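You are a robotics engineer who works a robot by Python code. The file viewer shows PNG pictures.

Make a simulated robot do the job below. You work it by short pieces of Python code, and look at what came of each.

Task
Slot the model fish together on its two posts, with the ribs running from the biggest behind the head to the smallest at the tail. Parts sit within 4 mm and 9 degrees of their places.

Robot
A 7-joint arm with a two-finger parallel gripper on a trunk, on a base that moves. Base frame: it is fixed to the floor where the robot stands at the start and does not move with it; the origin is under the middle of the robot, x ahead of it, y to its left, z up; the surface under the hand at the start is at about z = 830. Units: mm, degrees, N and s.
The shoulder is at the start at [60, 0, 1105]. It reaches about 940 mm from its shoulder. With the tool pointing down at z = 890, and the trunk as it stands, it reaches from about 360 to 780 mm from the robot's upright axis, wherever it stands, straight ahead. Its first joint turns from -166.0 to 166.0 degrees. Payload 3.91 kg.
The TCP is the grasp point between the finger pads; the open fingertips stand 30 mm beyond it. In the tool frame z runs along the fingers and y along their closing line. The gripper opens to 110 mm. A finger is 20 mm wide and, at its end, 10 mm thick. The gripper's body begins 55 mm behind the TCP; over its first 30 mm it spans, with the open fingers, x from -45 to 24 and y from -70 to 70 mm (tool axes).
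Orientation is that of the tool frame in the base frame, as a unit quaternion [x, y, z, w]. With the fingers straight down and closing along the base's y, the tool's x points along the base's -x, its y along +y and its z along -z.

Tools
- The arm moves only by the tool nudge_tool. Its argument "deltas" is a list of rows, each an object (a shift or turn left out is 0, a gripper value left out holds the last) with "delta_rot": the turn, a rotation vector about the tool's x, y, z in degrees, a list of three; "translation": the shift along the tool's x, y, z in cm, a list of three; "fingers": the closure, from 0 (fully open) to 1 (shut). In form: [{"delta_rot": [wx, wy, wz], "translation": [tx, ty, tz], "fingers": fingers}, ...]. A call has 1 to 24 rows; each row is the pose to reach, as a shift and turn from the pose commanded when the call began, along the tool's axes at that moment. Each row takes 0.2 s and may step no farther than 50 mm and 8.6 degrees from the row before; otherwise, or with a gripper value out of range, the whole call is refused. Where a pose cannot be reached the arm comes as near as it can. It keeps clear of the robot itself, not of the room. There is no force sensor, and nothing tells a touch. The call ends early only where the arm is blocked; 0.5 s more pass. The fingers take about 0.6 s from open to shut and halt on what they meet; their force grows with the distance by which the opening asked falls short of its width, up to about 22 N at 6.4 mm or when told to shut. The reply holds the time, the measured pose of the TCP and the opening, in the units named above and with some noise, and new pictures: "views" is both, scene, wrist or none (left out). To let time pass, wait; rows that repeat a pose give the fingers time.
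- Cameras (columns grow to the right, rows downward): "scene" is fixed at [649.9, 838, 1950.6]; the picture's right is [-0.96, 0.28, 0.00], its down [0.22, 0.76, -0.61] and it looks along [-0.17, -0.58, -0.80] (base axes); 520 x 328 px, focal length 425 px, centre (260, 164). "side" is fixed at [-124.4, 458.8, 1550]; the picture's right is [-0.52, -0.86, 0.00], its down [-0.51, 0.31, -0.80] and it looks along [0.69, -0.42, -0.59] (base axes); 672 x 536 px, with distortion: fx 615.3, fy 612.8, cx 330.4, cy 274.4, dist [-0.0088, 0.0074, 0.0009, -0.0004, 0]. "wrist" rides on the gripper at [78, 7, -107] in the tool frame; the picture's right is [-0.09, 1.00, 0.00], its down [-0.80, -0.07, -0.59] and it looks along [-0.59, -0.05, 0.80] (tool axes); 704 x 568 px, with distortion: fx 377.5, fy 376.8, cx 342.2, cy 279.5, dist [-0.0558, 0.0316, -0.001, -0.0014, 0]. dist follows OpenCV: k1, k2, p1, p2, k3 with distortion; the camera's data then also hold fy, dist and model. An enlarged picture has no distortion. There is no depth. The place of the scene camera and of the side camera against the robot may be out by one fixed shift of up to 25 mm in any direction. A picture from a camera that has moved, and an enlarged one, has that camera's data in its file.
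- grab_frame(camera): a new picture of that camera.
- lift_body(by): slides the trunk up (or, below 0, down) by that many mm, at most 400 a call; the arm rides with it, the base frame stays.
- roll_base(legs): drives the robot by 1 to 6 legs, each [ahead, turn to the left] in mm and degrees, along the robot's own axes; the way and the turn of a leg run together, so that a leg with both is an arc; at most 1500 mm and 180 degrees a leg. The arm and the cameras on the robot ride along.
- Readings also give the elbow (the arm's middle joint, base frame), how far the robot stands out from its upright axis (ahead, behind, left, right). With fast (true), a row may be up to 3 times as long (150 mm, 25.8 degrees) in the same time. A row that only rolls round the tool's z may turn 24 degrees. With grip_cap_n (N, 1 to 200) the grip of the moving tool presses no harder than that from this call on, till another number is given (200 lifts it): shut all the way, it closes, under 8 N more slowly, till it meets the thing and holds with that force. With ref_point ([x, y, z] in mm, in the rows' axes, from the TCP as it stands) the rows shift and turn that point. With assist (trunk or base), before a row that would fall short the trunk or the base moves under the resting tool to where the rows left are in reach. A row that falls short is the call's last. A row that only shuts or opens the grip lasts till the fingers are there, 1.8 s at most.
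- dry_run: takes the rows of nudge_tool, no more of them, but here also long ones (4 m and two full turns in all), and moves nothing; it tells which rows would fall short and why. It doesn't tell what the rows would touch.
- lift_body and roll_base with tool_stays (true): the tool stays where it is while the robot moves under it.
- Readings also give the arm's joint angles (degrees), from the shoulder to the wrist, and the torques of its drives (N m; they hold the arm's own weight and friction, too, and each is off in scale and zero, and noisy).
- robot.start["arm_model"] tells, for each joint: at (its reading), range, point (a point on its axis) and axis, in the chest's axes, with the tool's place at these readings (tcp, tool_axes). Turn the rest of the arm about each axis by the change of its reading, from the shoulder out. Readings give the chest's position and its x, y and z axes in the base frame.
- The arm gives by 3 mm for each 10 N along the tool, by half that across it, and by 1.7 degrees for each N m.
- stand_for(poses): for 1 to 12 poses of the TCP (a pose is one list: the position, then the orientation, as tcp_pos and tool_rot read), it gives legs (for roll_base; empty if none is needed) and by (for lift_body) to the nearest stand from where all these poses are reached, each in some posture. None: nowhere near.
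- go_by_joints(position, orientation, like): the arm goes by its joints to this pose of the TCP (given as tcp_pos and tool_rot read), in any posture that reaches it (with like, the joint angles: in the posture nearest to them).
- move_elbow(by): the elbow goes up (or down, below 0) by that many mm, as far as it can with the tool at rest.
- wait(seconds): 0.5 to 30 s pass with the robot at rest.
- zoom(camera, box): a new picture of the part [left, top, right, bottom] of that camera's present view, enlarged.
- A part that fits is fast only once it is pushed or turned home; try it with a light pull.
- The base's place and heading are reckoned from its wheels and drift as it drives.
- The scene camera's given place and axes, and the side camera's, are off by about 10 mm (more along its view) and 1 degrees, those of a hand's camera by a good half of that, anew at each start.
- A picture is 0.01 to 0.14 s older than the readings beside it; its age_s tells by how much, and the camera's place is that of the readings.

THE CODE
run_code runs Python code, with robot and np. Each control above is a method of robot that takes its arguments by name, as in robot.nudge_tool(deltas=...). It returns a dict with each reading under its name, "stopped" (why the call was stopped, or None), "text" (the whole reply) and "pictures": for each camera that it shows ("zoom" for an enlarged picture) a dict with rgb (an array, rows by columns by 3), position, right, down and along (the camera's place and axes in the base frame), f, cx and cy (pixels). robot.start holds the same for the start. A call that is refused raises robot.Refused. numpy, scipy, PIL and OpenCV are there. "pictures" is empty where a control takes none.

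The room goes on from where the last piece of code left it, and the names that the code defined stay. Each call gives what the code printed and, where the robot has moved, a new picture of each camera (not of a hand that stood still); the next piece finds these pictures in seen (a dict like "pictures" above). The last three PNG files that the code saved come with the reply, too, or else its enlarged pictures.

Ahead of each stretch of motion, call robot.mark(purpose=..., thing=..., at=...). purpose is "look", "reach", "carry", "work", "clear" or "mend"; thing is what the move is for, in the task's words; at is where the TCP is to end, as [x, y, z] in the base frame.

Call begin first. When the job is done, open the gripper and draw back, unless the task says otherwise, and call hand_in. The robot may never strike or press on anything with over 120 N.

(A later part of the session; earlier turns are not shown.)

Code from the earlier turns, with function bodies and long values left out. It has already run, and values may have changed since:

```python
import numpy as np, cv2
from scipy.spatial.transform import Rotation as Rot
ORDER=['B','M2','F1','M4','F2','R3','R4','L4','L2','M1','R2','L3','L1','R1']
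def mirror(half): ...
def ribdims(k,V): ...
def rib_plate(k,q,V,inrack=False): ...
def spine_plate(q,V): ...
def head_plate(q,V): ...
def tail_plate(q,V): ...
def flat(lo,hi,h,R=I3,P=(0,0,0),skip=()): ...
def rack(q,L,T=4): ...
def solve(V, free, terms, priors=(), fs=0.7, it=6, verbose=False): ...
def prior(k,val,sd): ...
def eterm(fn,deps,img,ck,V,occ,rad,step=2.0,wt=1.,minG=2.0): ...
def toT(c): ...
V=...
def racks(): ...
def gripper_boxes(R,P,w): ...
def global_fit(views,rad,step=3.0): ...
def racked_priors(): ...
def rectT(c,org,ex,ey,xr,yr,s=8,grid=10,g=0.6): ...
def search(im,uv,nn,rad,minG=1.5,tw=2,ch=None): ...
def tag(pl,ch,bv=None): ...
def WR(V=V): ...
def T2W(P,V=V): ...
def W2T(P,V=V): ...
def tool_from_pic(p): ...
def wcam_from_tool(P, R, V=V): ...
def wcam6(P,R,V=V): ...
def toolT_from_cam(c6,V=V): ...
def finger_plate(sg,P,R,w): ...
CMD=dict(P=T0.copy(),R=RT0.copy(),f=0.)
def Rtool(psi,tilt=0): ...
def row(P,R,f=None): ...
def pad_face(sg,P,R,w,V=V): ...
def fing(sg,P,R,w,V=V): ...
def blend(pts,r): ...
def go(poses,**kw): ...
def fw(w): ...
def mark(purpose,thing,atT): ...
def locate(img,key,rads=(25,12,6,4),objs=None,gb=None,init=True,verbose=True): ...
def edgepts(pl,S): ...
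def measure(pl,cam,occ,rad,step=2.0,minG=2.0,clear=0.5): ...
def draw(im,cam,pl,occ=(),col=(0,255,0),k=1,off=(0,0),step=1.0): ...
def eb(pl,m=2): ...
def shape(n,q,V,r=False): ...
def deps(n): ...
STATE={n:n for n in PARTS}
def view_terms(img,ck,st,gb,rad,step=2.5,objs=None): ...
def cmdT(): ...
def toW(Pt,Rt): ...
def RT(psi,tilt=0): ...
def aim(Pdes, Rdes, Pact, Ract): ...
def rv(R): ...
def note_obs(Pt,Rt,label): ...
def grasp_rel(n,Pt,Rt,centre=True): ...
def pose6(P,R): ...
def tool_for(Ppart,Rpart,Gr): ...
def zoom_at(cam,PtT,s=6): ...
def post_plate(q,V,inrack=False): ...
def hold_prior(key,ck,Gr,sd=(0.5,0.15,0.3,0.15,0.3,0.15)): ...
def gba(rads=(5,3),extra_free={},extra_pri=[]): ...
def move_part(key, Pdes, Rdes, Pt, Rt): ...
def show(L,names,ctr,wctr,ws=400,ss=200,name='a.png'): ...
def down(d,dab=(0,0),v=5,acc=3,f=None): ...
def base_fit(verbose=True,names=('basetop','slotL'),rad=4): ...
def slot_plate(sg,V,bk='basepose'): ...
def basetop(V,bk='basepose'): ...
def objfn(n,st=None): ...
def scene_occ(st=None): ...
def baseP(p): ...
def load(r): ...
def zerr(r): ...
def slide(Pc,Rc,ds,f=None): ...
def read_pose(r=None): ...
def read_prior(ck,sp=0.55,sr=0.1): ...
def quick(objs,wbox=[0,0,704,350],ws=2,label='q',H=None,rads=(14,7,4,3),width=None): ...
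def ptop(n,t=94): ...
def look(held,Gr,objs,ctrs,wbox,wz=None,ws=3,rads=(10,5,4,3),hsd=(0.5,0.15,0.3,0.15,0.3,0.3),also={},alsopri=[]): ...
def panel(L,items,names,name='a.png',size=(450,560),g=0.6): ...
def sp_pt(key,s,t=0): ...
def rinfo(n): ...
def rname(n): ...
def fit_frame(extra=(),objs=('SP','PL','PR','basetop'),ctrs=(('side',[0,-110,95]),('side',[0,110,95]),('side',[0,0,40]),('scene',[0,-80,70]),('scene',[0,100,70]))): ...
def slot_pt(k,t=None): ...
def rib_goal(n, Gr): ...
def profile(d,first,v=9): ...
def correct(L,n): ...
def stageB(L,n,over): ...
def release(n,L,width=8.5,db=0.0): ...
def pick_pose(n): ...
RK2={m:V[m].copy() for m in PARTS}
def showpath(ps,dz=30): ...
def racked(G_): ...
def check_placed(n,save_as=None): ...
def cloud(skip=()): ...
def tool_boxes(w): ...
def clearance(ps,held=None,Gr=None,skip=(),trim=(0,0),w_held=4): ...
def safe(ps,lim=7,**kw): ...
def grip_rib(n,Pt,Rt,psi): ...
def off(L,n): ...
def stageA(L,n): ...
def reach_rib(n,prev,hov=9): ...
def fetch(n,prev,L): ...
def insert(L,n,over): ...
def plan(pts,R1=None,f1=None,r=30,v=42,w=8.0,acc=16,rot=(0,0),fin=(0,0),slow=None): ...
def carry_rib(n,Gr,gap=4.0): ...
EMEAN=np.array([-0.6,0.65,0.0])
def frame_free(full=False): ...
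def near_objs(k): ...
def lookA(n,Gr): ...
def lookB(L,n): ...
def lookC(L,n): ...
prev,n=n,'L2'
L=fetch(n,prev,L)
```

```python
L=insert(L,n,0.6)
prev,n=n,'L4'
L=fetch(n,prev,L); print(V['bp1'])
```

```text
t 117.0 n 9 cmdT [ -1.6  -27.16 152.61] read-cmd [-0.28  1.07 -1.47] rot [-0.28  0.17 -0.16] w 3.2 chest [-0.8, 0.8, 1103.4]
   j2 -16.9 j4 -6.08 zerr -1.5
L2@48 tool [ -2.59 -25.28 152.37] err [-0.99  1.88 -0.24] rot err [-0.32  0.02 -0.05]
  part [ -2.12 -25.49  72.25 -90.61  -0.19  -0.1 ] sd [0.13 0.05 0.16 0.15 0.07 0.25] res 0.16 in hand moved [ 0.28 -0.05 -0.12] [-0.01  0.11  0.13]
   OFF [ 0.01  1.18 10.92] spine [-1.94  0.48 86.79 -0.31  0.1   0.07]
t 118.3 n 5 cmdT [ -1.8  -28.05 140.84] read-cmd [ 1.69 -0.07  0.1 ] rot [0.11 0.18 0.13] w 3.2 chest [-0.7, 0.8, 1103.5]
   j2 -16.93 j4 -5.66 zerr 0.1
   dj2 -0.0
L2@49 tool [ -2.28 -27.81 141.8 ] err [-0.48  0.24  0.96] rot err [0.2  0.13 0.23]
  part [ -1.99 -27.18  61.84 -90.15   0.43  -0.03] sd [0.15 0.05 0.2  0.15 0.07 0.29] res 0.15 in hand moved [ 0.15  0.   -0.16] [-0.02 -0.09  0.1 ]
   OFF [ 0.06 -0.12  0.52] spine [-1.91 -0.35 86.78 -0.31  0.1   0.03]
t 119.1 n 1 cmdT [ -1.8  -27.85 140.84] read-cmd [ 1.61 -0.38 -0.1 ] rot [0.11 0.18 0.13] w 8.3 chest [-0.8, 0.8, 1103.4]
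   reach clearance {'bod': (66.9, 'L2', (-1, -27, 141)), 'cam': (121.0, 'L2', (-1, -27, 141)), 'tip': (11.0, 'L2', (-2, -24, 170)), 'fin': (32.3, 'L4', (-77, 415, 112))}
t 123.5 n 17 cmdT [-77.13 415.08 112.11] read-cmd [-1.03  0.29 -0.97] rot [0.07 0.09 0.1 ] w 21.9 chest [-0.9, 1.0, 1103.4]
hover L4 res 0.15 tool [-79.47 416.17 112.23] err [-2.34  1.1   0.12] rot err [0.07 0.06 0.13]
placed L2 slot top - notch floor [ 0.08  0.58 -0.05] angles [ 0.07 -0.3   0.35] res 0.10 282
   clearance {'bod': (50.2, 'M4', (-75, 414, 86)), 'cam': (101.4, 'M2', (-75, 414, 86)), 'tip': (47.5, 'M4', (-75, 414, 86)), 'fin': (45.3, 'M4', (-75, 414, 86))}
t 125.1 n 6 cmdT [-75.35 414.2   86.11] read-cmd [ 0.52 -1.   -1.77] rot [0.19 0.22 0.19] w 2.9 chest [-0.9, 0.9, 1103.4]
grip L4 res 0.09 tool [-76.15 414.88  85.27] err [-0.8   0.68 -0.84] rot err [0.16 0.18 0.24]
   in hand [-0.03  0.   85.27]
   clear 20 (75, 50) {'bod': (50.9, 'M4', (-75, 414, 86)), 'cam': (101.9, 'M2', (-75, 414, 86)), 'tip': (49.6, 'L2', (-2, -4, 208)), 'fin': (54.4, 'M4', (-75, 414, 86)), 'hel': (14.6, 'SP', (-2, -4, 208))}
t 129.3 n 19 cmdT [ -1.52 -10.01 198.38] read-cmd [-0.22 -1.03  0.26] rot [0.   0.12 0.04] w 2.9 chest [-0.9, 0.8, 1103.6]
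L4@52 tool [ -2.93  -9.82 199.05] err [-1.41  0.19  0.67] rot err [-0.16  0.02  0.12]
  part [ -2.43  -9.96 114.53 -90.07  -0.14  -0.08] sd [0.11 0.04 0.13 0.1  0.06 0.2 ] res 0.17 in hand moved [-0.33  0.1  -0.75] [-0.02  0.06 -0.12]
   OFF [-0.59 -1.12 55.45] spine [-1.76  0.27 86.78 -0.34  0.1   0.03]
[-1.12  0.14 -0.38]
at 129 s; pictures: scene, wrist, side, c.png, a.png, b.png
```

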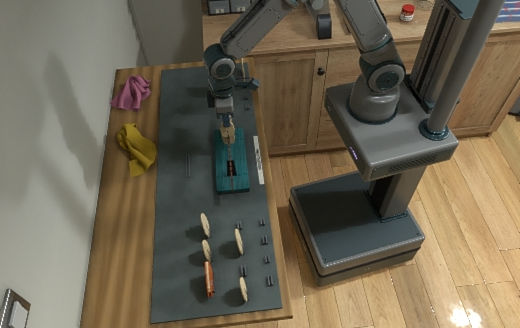

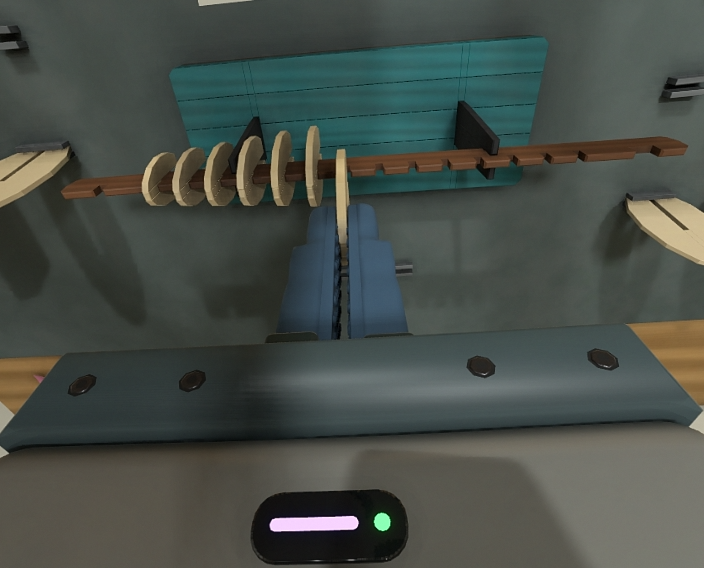

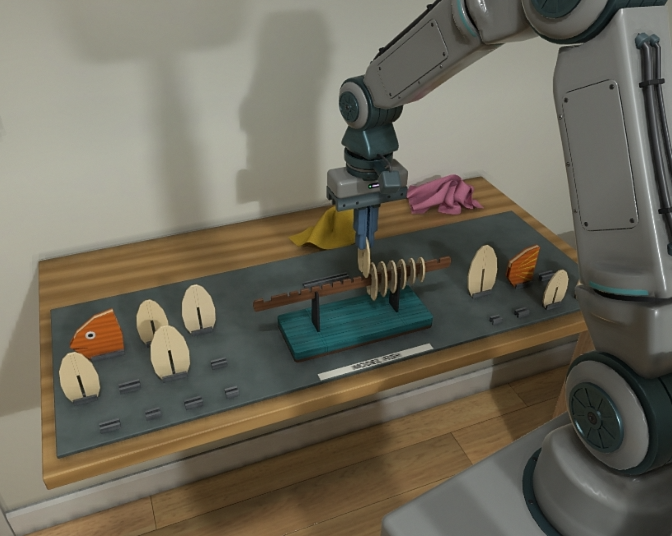

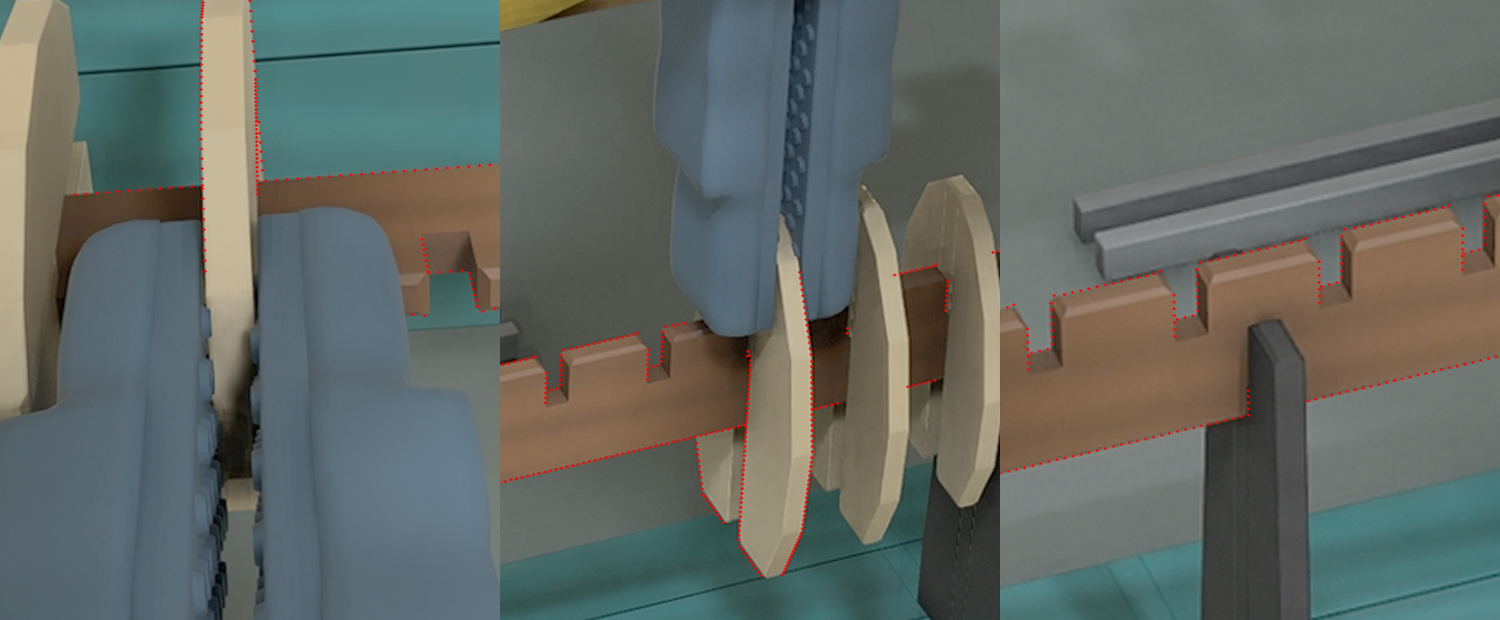

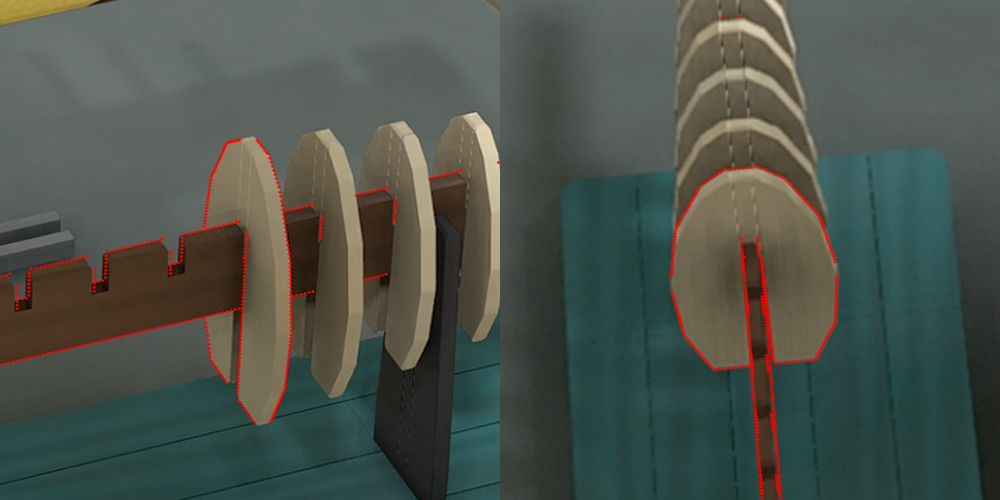

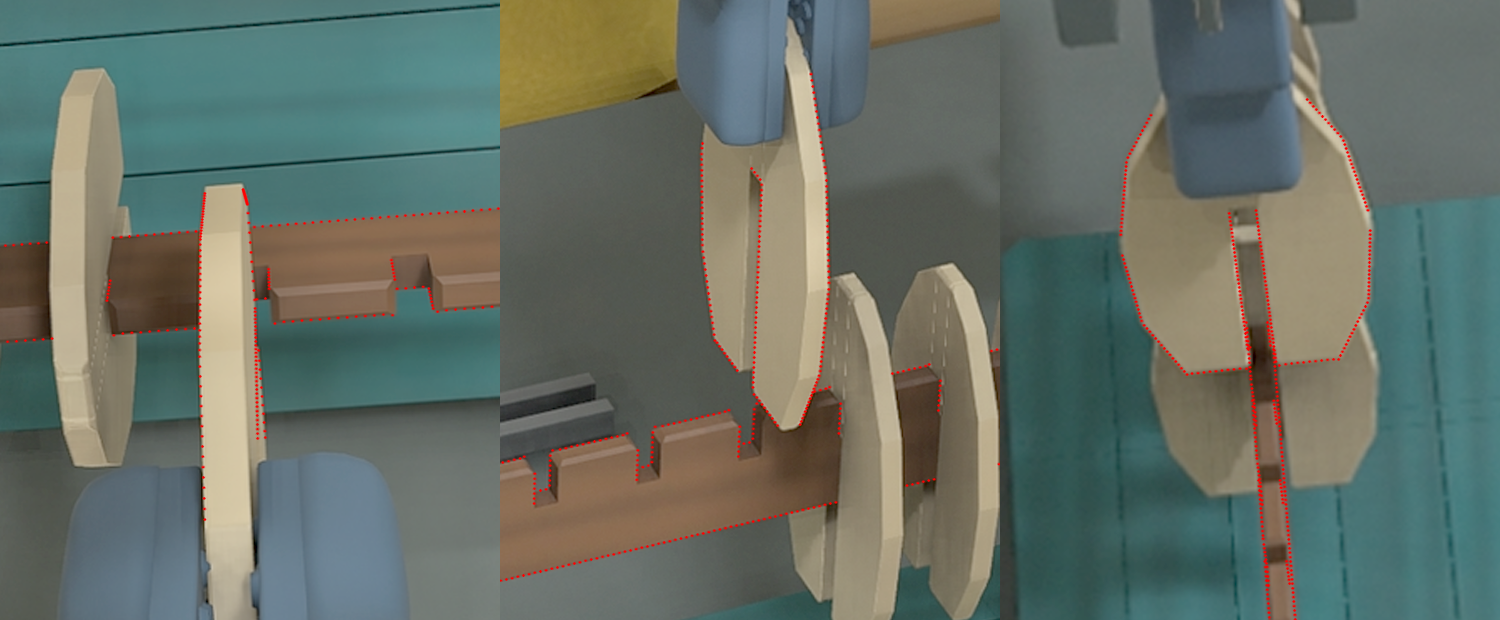

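```python
EMEAN=np.array([-0.8,0.6,0.0]); ALPHA=0.45
L=insert(L,n,0.8)
prev,n=n,'R4'
L=fetch(n,prev,L); print(V['bp1'])
```

```text
t 131.6 n 10 cmdT [ -1.32  -9.22 154.65] read-cmd [ 2.23  0.97 -0.31] rot [-0.05  0.19  0.24] w 2.9 chest [-0.8, 0.8, 1103.6]
   j2 -17.05 j4 -6.23 zerr -0.3
L4@53 tool [ -1.58  -7.62 154.16] err [-0.27  1.6  -0.49] rot err [-0.17  0.09  0.34]
  part [ -1.5   -7.74  69.65 -90.21  -0.11  -0.13] sd [0.14 0.05 0.16 0.13 0.06 0.24] res 0.14 in hand moved [ 0.42 -0.05  0.  ] [0.01 0.05 0.16]
   OFF [ 0.32  1.09 10.56] spine [-1.68  0.25 86.78 -0.39  0.1   0.03]
t 133.0 n 6 cmdT [ -1.42  -9.85 142.8 ] read-cmd [2.51 0.   0.14] rot [-0.05  0.15  0.24] w 2.9 chest [-1.0, 0.8, 1103.7]
   j2 -16.09 j4 -5.26 zerr 0.1
   dj2 1.0
L4@54 tool [ -1.44  -9.33 143.96] err [-0.02  0.52  1.15] rot err [-0.19  0.15  0.34]
  part [ -1.32  -9.46  59.17 -90.22  -0.09  -0.13] sd [0.15 0.05 0.18 0.14 0.06 0.28] res 0.15 in hand moved [-0.01  0.01  0.27] [-0.02  0.03  0.02]
   OFF [ 0.47 -0.25  0.09] spine [-1.65 -0.15 86.75 -0.43  0.1  -0.03]
t 133.6 n 1 cmdT [ -1.42  -9.65 142.8 ] read-cmd [ 1.33 -0.4  -0.46] rot [-0.28  0.13 -0.22] w 8.2 chest [-0.8, 0.7, 1103.6]
   reach clearance {'bod': (66.7, 'L4', (-1, -9, 143)), 'cam': (120.6, 'L4', (-1, -9, 143)), 'tip': (11.4, 'L4', (-1, -9, 173)), 'fin': (32.2, 'R4', (-76, -424, 116))}
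t 137.7 n 16 cmdT [ -76.81 -424.51  116.61] read-cmd [ 0.98 -0.16 -2.07] rot [0.15 0.18 0.26] w 22.0 chest [0.3, -0.9, 1105.2]
hover R4 res 0.12 tool [ -76.2  -423.91  115.42] err [ 0.61  0.6  -1.18] rot err [0.18 0.1  0.27]
placed L4 slot top - notch floor [0.2  0.38 0.1 ] angles [-0.14 -0.3   0.27] res 0.13 305
   clearance {'bod': (72.5, 'TL', (-77, -424, 90)), 'cam': (104.4, 'R3', (-77, -424, 90)), 'tip': (41.0, 'R3', (-77, -424, 90)), 'fin': (46.7, 'R3', (-77, -424, 90))}
t 139.3 n 6 cmdT [ -77.4  -424.68   90.61] read-cmd [ 1.22  0.26 -1.07] rot [-0.23 -0.14 -0.03] w 2.6 chest [0.3, -0.8, 1105.2]
grip R4 res 0.06 tool [ -77.3  -423.92   90.  ] err [ 0.1   0.76 -0.6 ] rot err [-0.23 -0.18 -0.03]
   in hand [ 0.21  0.   90.  ]
   clear 60 (30, 25) {'bod': (73.0, 'TL', (-77, -424, 91)), 'cam': (105.0, 'R3', (-77, -424, 91)), 'tip': (40.2, 'R3', (-77, -424, 91)), 'fin': (46.1, 'R3', (-77, -424, 91)), 'hel': (11.0, 'L4', (-1, 6, 223))}
t 144.0 n 21 cmdT [ -1.02   8.27 203.09] read-cmd [ 0.16 -0.38  1.15] rot [0.02 0.08 0.05] w 2.8 chest [0.1, -0.7, 1104.8]
R4@57 tool [ -1.53   8.45 203.64] err [-0.51  0.19  0.55] rot err [-0.08  0.03  0.09]
  part [ -1.32   8.45 109.6   89.75   0.04   0.15] sd [0.11 0.04 0.12 0.08 0.05 0.19] res 0.21 in hand moved [0.05 0.13 4.04] [-0.04  0.12 -0.09]
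   OFF [ 0.33 -0.78 52.78] spine [-1.63  0.25 86.75 -0.45  0.1  -0.03]
[-1.13  0.14 -0.39]
at 144 s; pictures: scene, wrist, side, c.png, a.png, b.png
```

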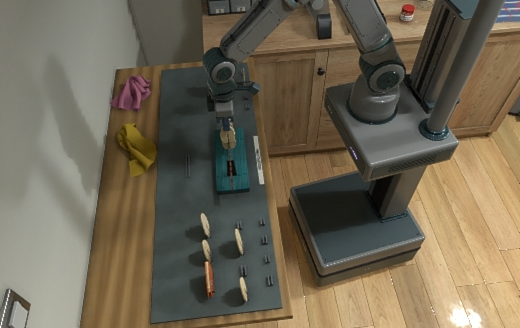

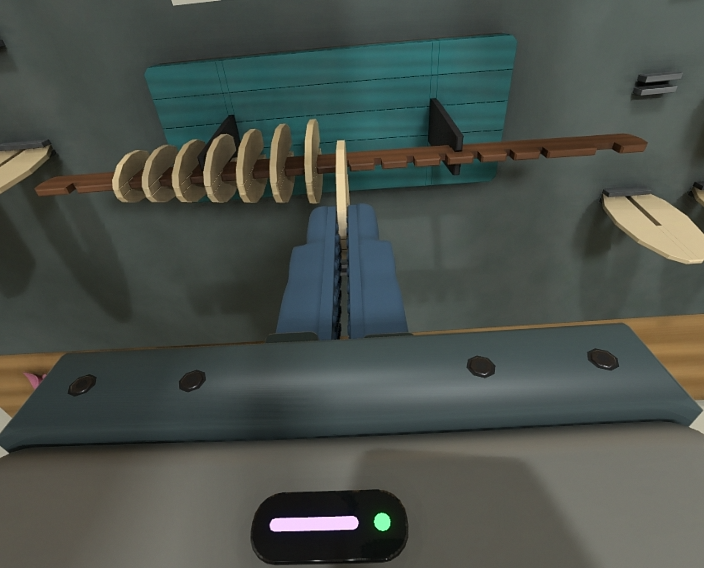

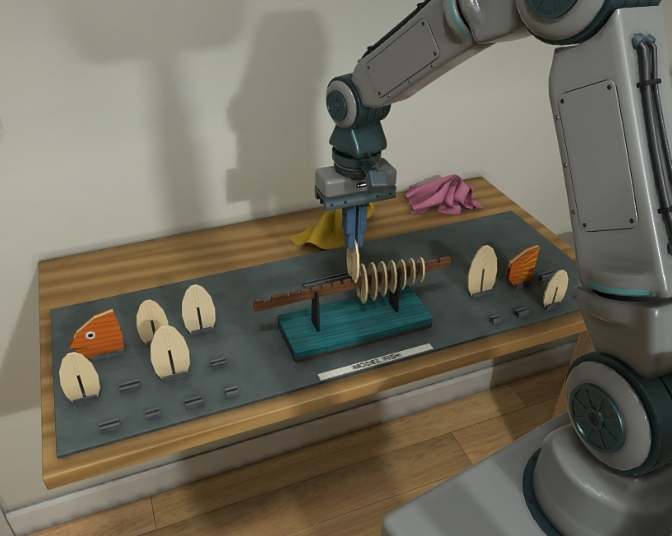

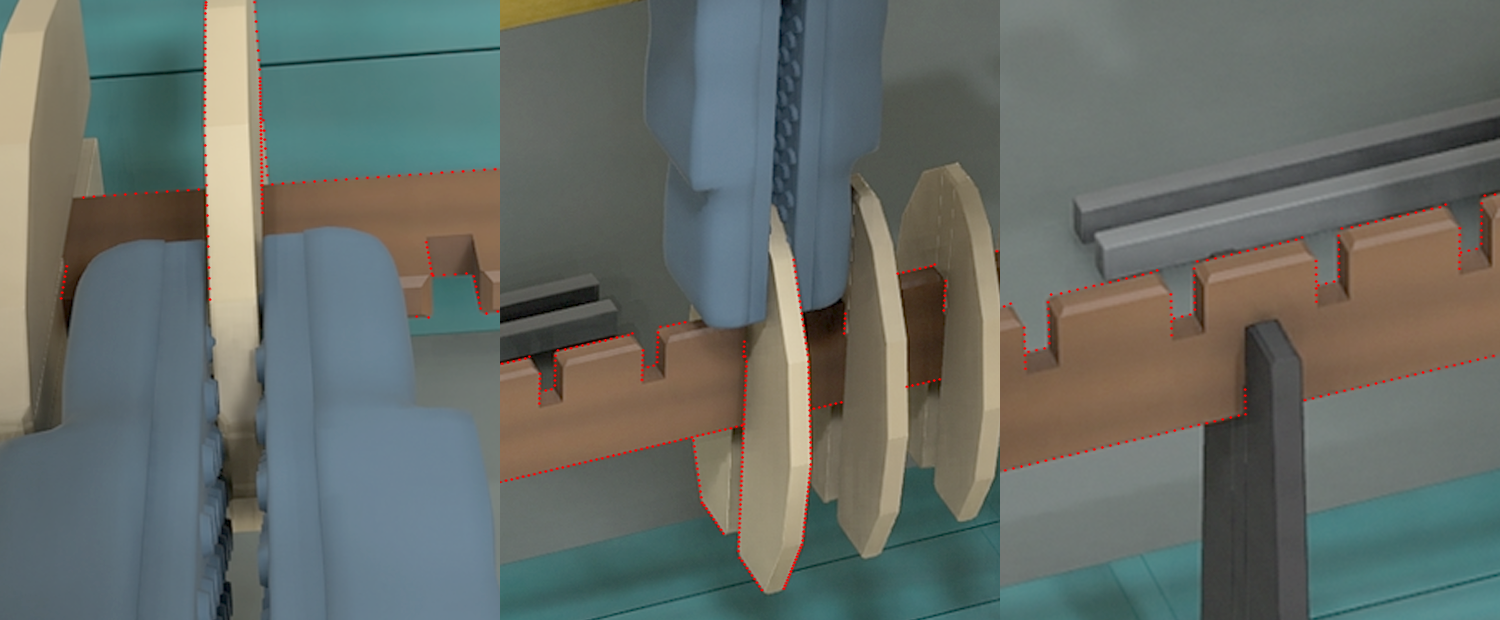

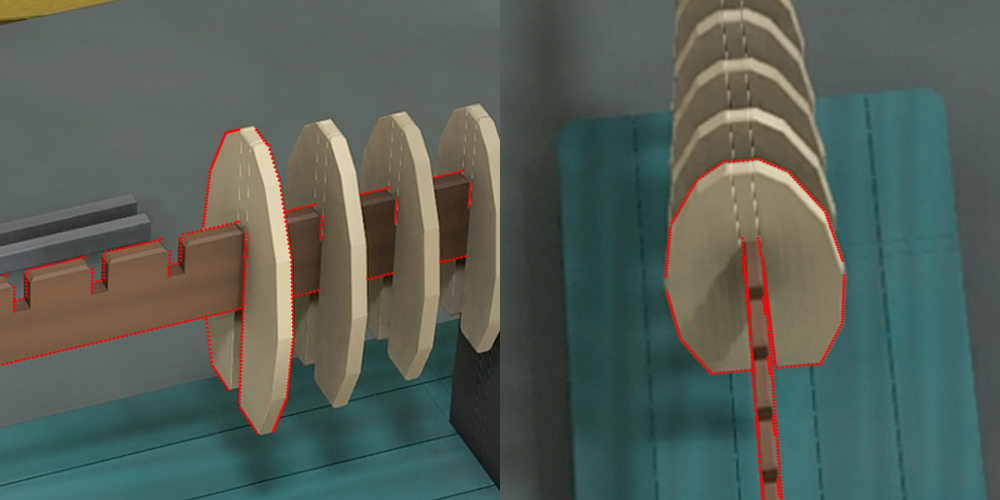

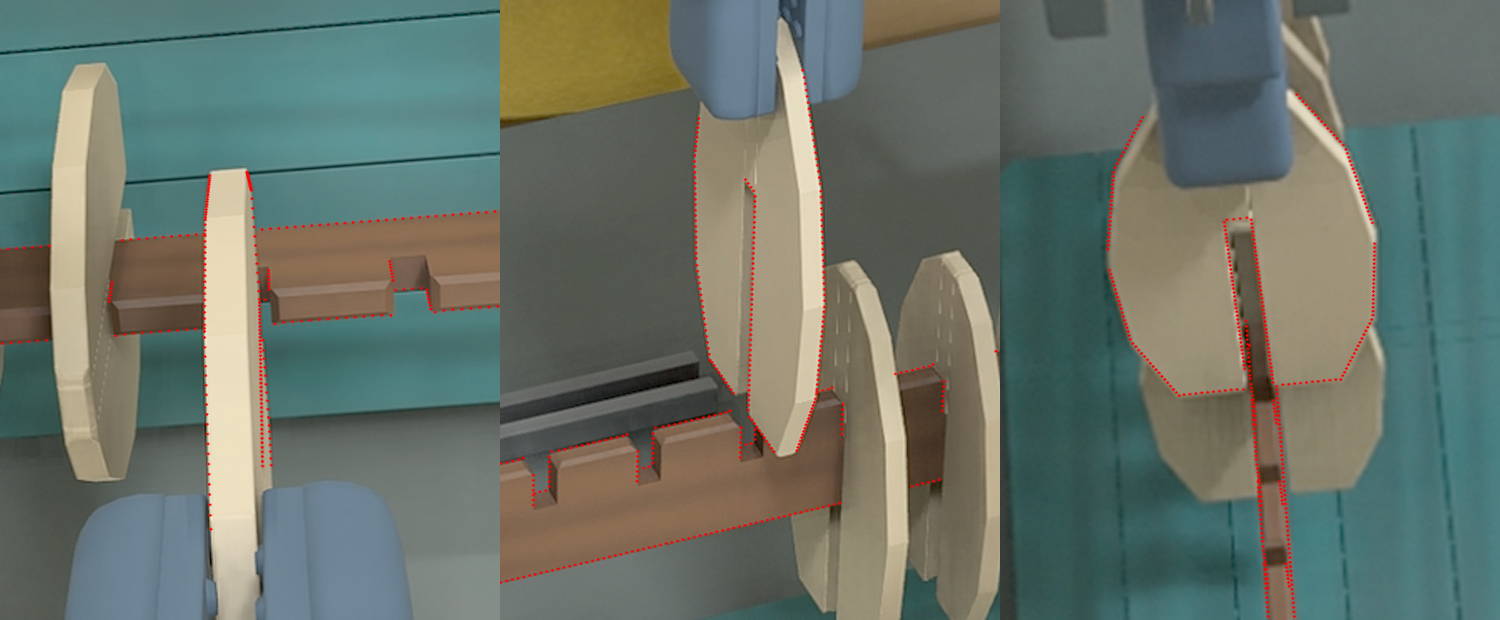

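```python
def carry_rib(n,Gr,gap=5.5):
    k,h,w,st,ov=rinfo(n); Pg,Rg=rib_goal(n,Gr)
    Ps,Rd=tool_for(Pg,Rg,Gr); Pd,_=tool_for([Pg[0],Pg[1],slot_pt(k)[2]+gap],Rg,Gr)
    P0t,_=cmdT(); Pd=Pd-EMEAN
    for clear in (20,28,36,44,52,60,68,76,84,92):
      for r0,e1 in (((75,50),min(60,clear*1.6)),((50,35),min(40,clear)),((35,25),25)):
        z=Pd[2]+clear
        ps=plan([T2W([P0t[0],P0t[1],z]),T2W([Pd[0],Pd[1],z]),T2W(Pd)],WR()@Rd,r=[r0,(e1,min(clear*0.9,e1))],rot=(z-P0t[2]-r0[0]*0.9,max(16,clear*0.7)),acc=14,slow=(10,6))
        c=clearance(ps,held=n,Gr=Gr,trim=(0,11))
        if min(v[0] for v in c.values())>=12.5: break
      else: continue
      break
    else: raise RuntimeError(c)
    print('   clear',clear,r0,c,len(ps)); mark('carry',rname(n),Ps); return ps
L=insert(L,n,0.8)
prev,n=n,'R3'
L=fetch(n,prev,L); print(V['bp1'])
```

```text
t 146.3 n 10 cmdT [ -1.32   8.79 161.91] read-cmd [ 1.05  0.31 -0.57] rot [0.03 0.22 0.08] w 2.8 chest [0.3, -0.7, 1104.8]
   j2 -17.3 j4 -6.24 zerr -0.6
R4@58 tool [ -1.94   9.04 162.08] err [-0.63  0.25  0.17] rot err [-0.01  0.14  0.18]
  part [-1.94  9.09 68.51 89.55 -0.03  0.22] sd [0.13 0.05 0.15 0.11 0.06 0.22] res 0.15 in hand moved [ 0.25 -0.04 -0.47] [-0.01  0.1   0.14]
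   OFF [ 0.01 -0.17 11.69] spine [-1.86  0.23 86.75 -0.36  0.1  -0.03]
t 147.8 n 6 cmdT [ -1.41   8.79 149.59] read-cmd [-0.07 -0.31  0.95] rot [-0.13 -0.11  0.01] w 2.8 chest [0.1, -0.6, 1104.8]
   j2 -16.1 j4 -5.03 zerr 0.9
   dj2 1.2
R4@59 tool [ -2.44   9.32 150.94] err [-1.03  0.53  1.35] rot err [-0.09 -0.22  0.03]
  part [-1.69  9.22 56.91 89.57  0.06 -0.35] sd [0.14 0.04 0.16 0.11 0.05 0.24] res 0.15 in hand moved [0.09 0.02 0.47] [-0.02 -0.07  0.03]
   OFF [-0.26  0.02  0.19] spine [-1.77  0.25 86.64 -0.27  0.1   0.03]
t 148.4 n 1 cmdT [ -1.41   8.99 149.59] read-cmd [ 0.49 -0.21  0.35] rot [-0.13 -0.11  0.01] w 8.0 chest [0.2, -0.6, 1104.7]
   reach clearance {'bod': (71.2, 'R4', (-1, 8, 150)), 'cam': (124.6, 'R4', (-1, 8, 150)), 'tip': (12.6, 'R3', (-76, -354, 121)), 'fin': (32.2, 'R3', (-76, -354, 121))}
t 152.6 n 16 cmdT [ -76.82 -354.53  121.1 ] read-cmd [ 0.53 -1.3  -1.86] rot [ 0.09 -0.07 -0.15] w 22.0 chest [-0.1, -0.9, 1104.3]
hover R3 res 0.17 tool [ -78.14 -354.35  120.31] err [-1.32  0.18 -0.78] rot err [ 0.13 -0.09 -0.14]
placed R4 slot top - notch floor [-0.25  0.03  0.1 ] angles [-0.21  0.24 -0.22] res 0.13 349
   clearance {'bod': (65.2, 'TL', (-75, -354, 95)), 'cam': (101.6, 'B', (-75, -354, 95)), 'tip': (47.5, 'TL', (-75, -354, 95)), 'fin': (43.0, 'TL', (-75, -354, 95))}
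t 154.2 n 6 cmdT [ -75.87 -354.37   95.1 ] read-cmd [ 0.15 -1.26  0.04] rot [-0.19  0.02 -0.21] w 3.0 chest [-0.1, -1.0, 1104.3]
grip R3 res 0.12 tool [ -76.89 -354.42   95.68] err [-1.03 -0.05  0.58] rot err [-0.19  0.01 -0.21]
   in hand [ 0.6   0.   95.68]
   clear 44 (35, 25) {'bod': (65.9, 'TL', (-75, -354, 95)), 'cam': (102.1, 'B', (-75, -354, 95)), 'tip': (56.5, 'TL', (-75, -354, 115)), 'fin': (52.0, 'TL', (-75, -354, 95)), 'hel': (12.6, 'R4', (0, 25, 231))} 20
t 158.7 n 20 cmdT [ -0.61  26.64 210.17] read-cmd [ 1.27 -0.02  2.17] rot [ 0.01  0.13 -0.11] w 3.0 chest [-0.4, 0.3, 1103.7]
R3@62 tool [ -0.94  27.42 211.28] err [-0.33  0.78  1.11] rot err [0.03 0.01 0.06]
  part [ -0.98  27.55 115.94  89.83  -0.06  -0.17] sd [0.11 0.04 0.14 0.08 0.05 0.18] res 0.23 in hand moved [-0.18  0.09 -0.34] [-0.03 -0.19 -0.04]
   OFF [ 0.35  0.25 61.46] spine [-1.66  0.26 86.64 -0.35  0.1   0.03]
[-1.13  0.14 -0.39]
at 159 s; pictures: scene, wrist, side, c.png, a.png, b.png
```

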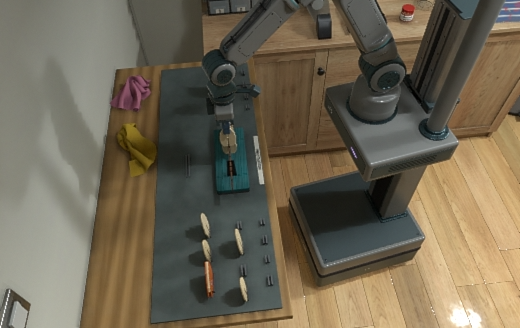

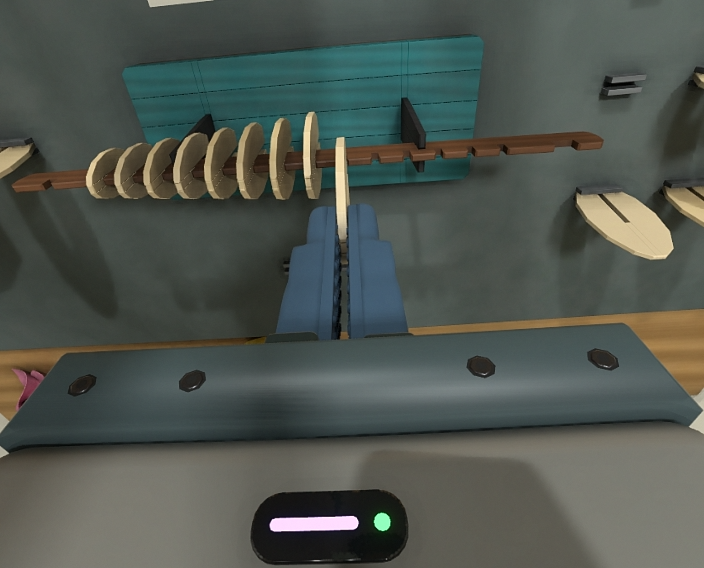

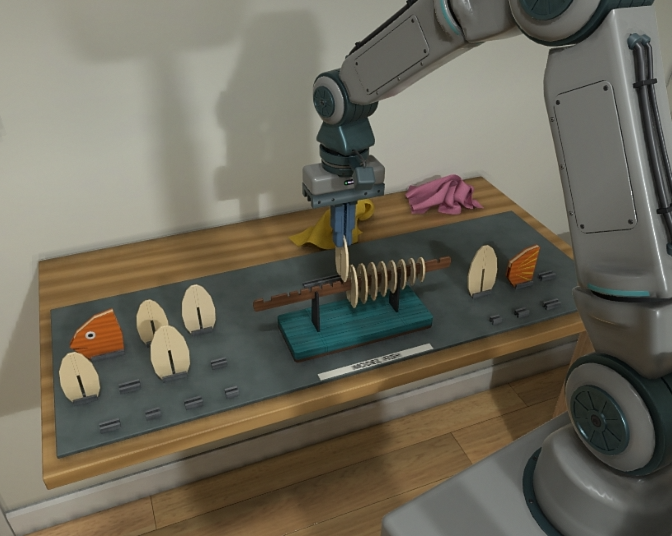

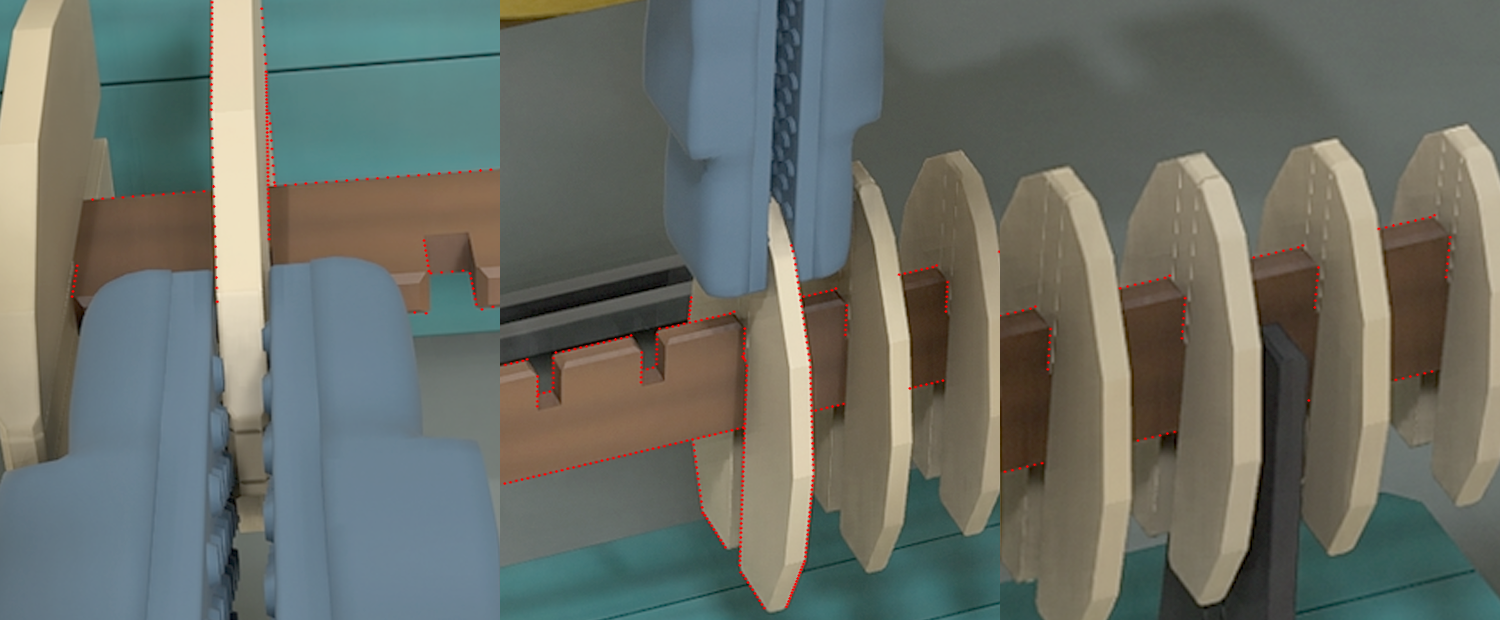

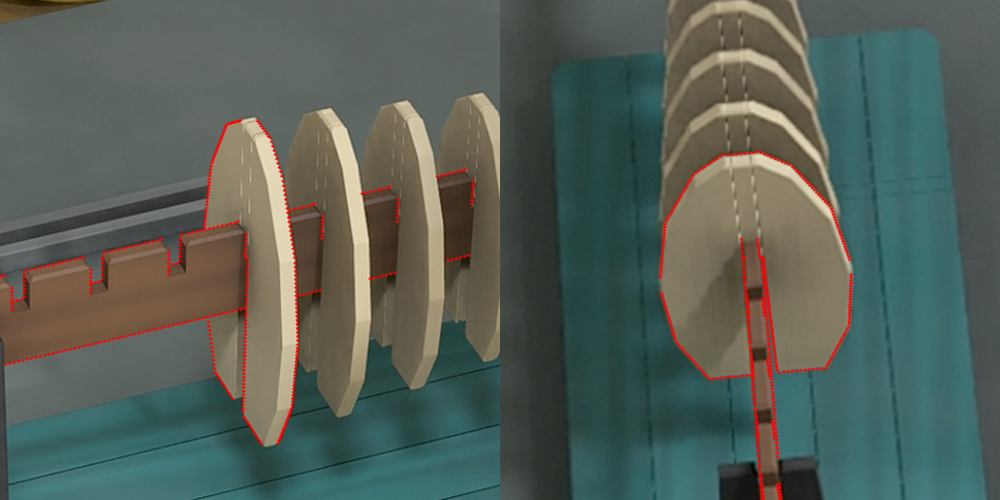

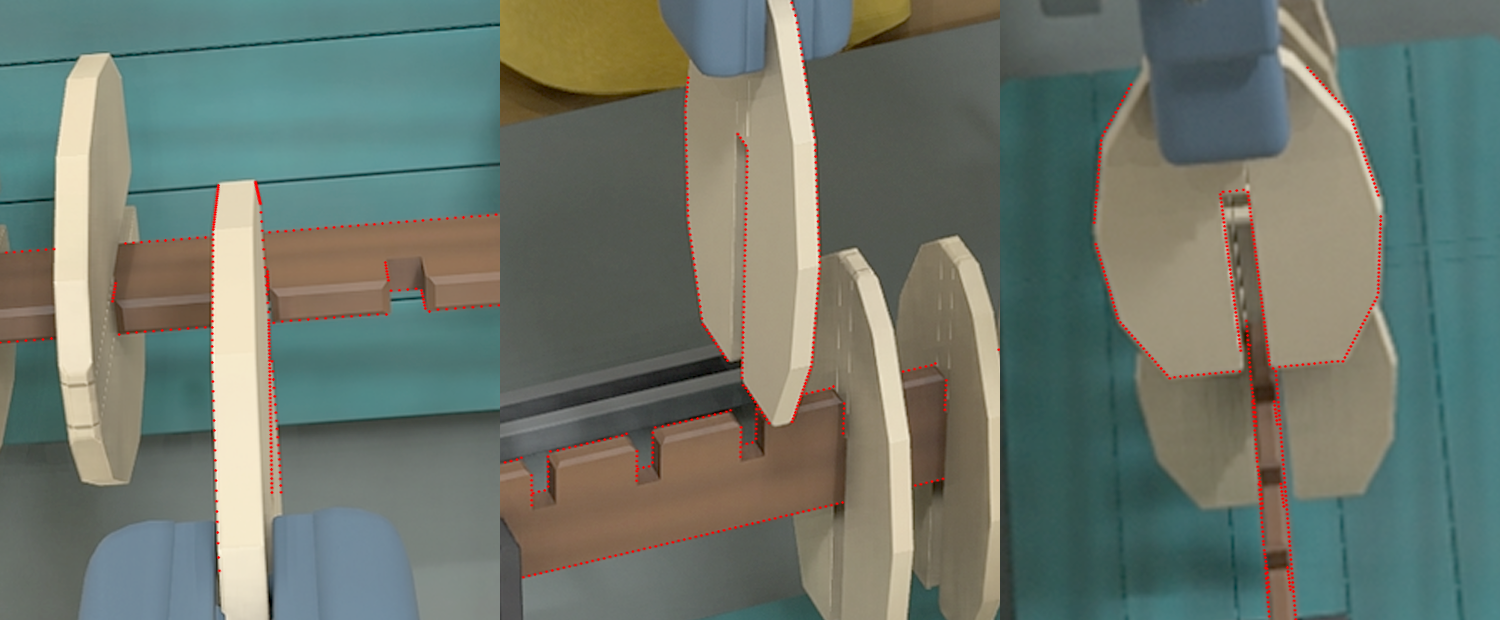

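```python
for m in ORDER:
    if V[m][4]>3: RK2[m][0]=V[m][0]+0.5
print({m:RK2[m][:2].round(2).tolist() for m in ['F1','F2','M2','M4','B','HD','M1','PL','TL','PR']})
L=insert(L,n,0.8)
prev,n=n,'F2'
L=fetch(n,prev,L); print(V['bp1'])
```

```text
{'F1': [80.62, 249.65], 'F2': [80.6, 326.14], 'M2': [-9.29, 311.77], 'M4': [-9.26, 444.84], 'B': [-1.58, -252.11], 'HD': [80.64, 408.93], 'M1': [-9.18, 240.45], 'PL': [-9.35, 379.61], 'TL': [-1.49, -337.12], 'PR': [-1.55, -400.03]}
t 161.0 n 10 cmdT [ -0.54  26.53 160.86] read-cmd [ 1.17 -0.33 -1.12] rot [ 0.05 -0.05  0.03] w 3.0 chest [-0.3, 0.5, 1103.7]
   j2 -17.36 j4 -6.29 zerr -1.1
R3@63 tool [ -1.41  27.75 159.99] err [-0.87  1.22 -0.87] rot err [ 0.07 -0.14  0.19]
  part [-1.73 27.86 65.06 89.69 -0.06 -0.21] sd [0.14 0.05 0.16 0.11 0.05 0.22] res 0.15 in hand moved [ 0.23 -0.03 -0.41] [ 0.01 -0.07  0.12]
   OFF [-0.22  0.71 10.59] spine [-1.82  0.11 86.64 -0.24  0.1   0.03]
t 162.5 n 6 cmdT [ -0.17  26.21 148.6 ] read-cmd [ 0.21 -0.71  1.14] rot [ 0.07 -0.19 -0.14] w 3.0 chest [-0.3, 0.4, 1103.7]
   j2 -16.92 j4 -6.3 zerr 1.1
   dj2 0.4
R3@64 tool [ -1.33  26.89 149.62] err [-1.16  0.68  1.01] rot err [ 0.09 -0.29  0.02]
  part [-1.67 27.01 54.76 89.73 -0.06 -0.14] sd [0.15 0.04 0.17 0.11 0.05 0.24] res 0.15 in hand moved [ 0.05  0.01 -0.07] [-0.    0.09 -0.03]
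   OFF [-0.3  -0.22  0.29] spine [-1.66  0.19 86.63 -0.32  0.1   0.02]
t 163.0 n 1 cmdT [ -0.17  26.41 148.6 ] read-cmd [ 0.19 -0.82  0.94] rot [ 0.07 -0.19 -0.14] w 8.0 chest [-0.2, 0.4, 1103.7]
   reach clearance {'bod': (68.0, 'R3', (0, 26, 149)), 'cam': (121.2, 'R3', (0, 26, 149)), 'tip': (11.5, 'R3', (0, 29, 178)), 'fin': (32.2, 'F2', (80, 326, 125))}
t 167.1 n 16 cmdT [ 80.7  326.14 125.59] read-cmd [-0.19  0.51  1.45] rot [-0.16 -0.01  0.01] w 34.1 chest [-0.3, 0.3, 1103.7]
hover F2 res 0.20 tool [ 79.76 326.55 126.47] err [-0.94  0.41  0.88] rot err [-0.11 -0.1   0.04]
placed R3 slot top - notch floor [-0.37  0.14  0.15] angles [ 0.18  0.24 -0.39] res 0.12 244
   clearance {'bod': (55.8, 'M2', (81, 325, 99)), 'cam': (100.0, 'F1', (81, 325, 99)), 'tip': (43.2, 'HD', (81, 325, 99)), 'fin': (44.5, 'HD', (81, 325, 100))}
t 168.8 n 6 cmdT [ 81.35 325.81  99.59] read-cmd [0.32 1.76 0.35] rot [-0.12 -0.13  0.03] w 2.9 chest [-0.2, 0.5, 1103.7]
grip F2 res 0.28 tool [ 80.   327.79 100.61] err [-1.35  1.99  1.02] rot err [-0.07 -0.19  0.04]
   in hand [  1.62   0.   100.4 ]
   clear 20 (75, 50) {'bod': (56.4, 'M2', (81, 325, 100)), 'cam': (100.7, 'F1', (81, 325, 100)), 'tip': (41.9, 'HD', (81, 325, 100)), 'fin': (43.2, 'HD', (81, 325, 100)), 'hel': (16.0, 'SP', (2, 49, 225))} 18
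t 172.9 n 18 cmdT [  1.09  44.57 214.89] read-cmd [-0.1  -2.27 -0.45] rot [ 0.02 -0.25  0.17] w 2.9 chest [-0.5, 0.2, 1103.8]
F2@67 tool [ -0.09  45.11 215.53] err [-1.17  0.54  0.65] rot err [ 0.   -0.28  0.19]
  part [ -1.2   45.2  115.69 -90.09  -0.01   0.35] sd [0.11 0.04 0.13 0.07 0.04 0.18] res 0.21 in hand moved [-0.05  0.08 -0.56] [ 0.01 -0.07 -0.04]
   OFF [-0.14 -0.04 63.46] spine [-1.67  0.26 86.63 -0.36  0.1   0.02]
[-1.14  0.1  -0.39]
at 173 s; pictures: scene, wrist, side, c.png, a.png, b.png
```

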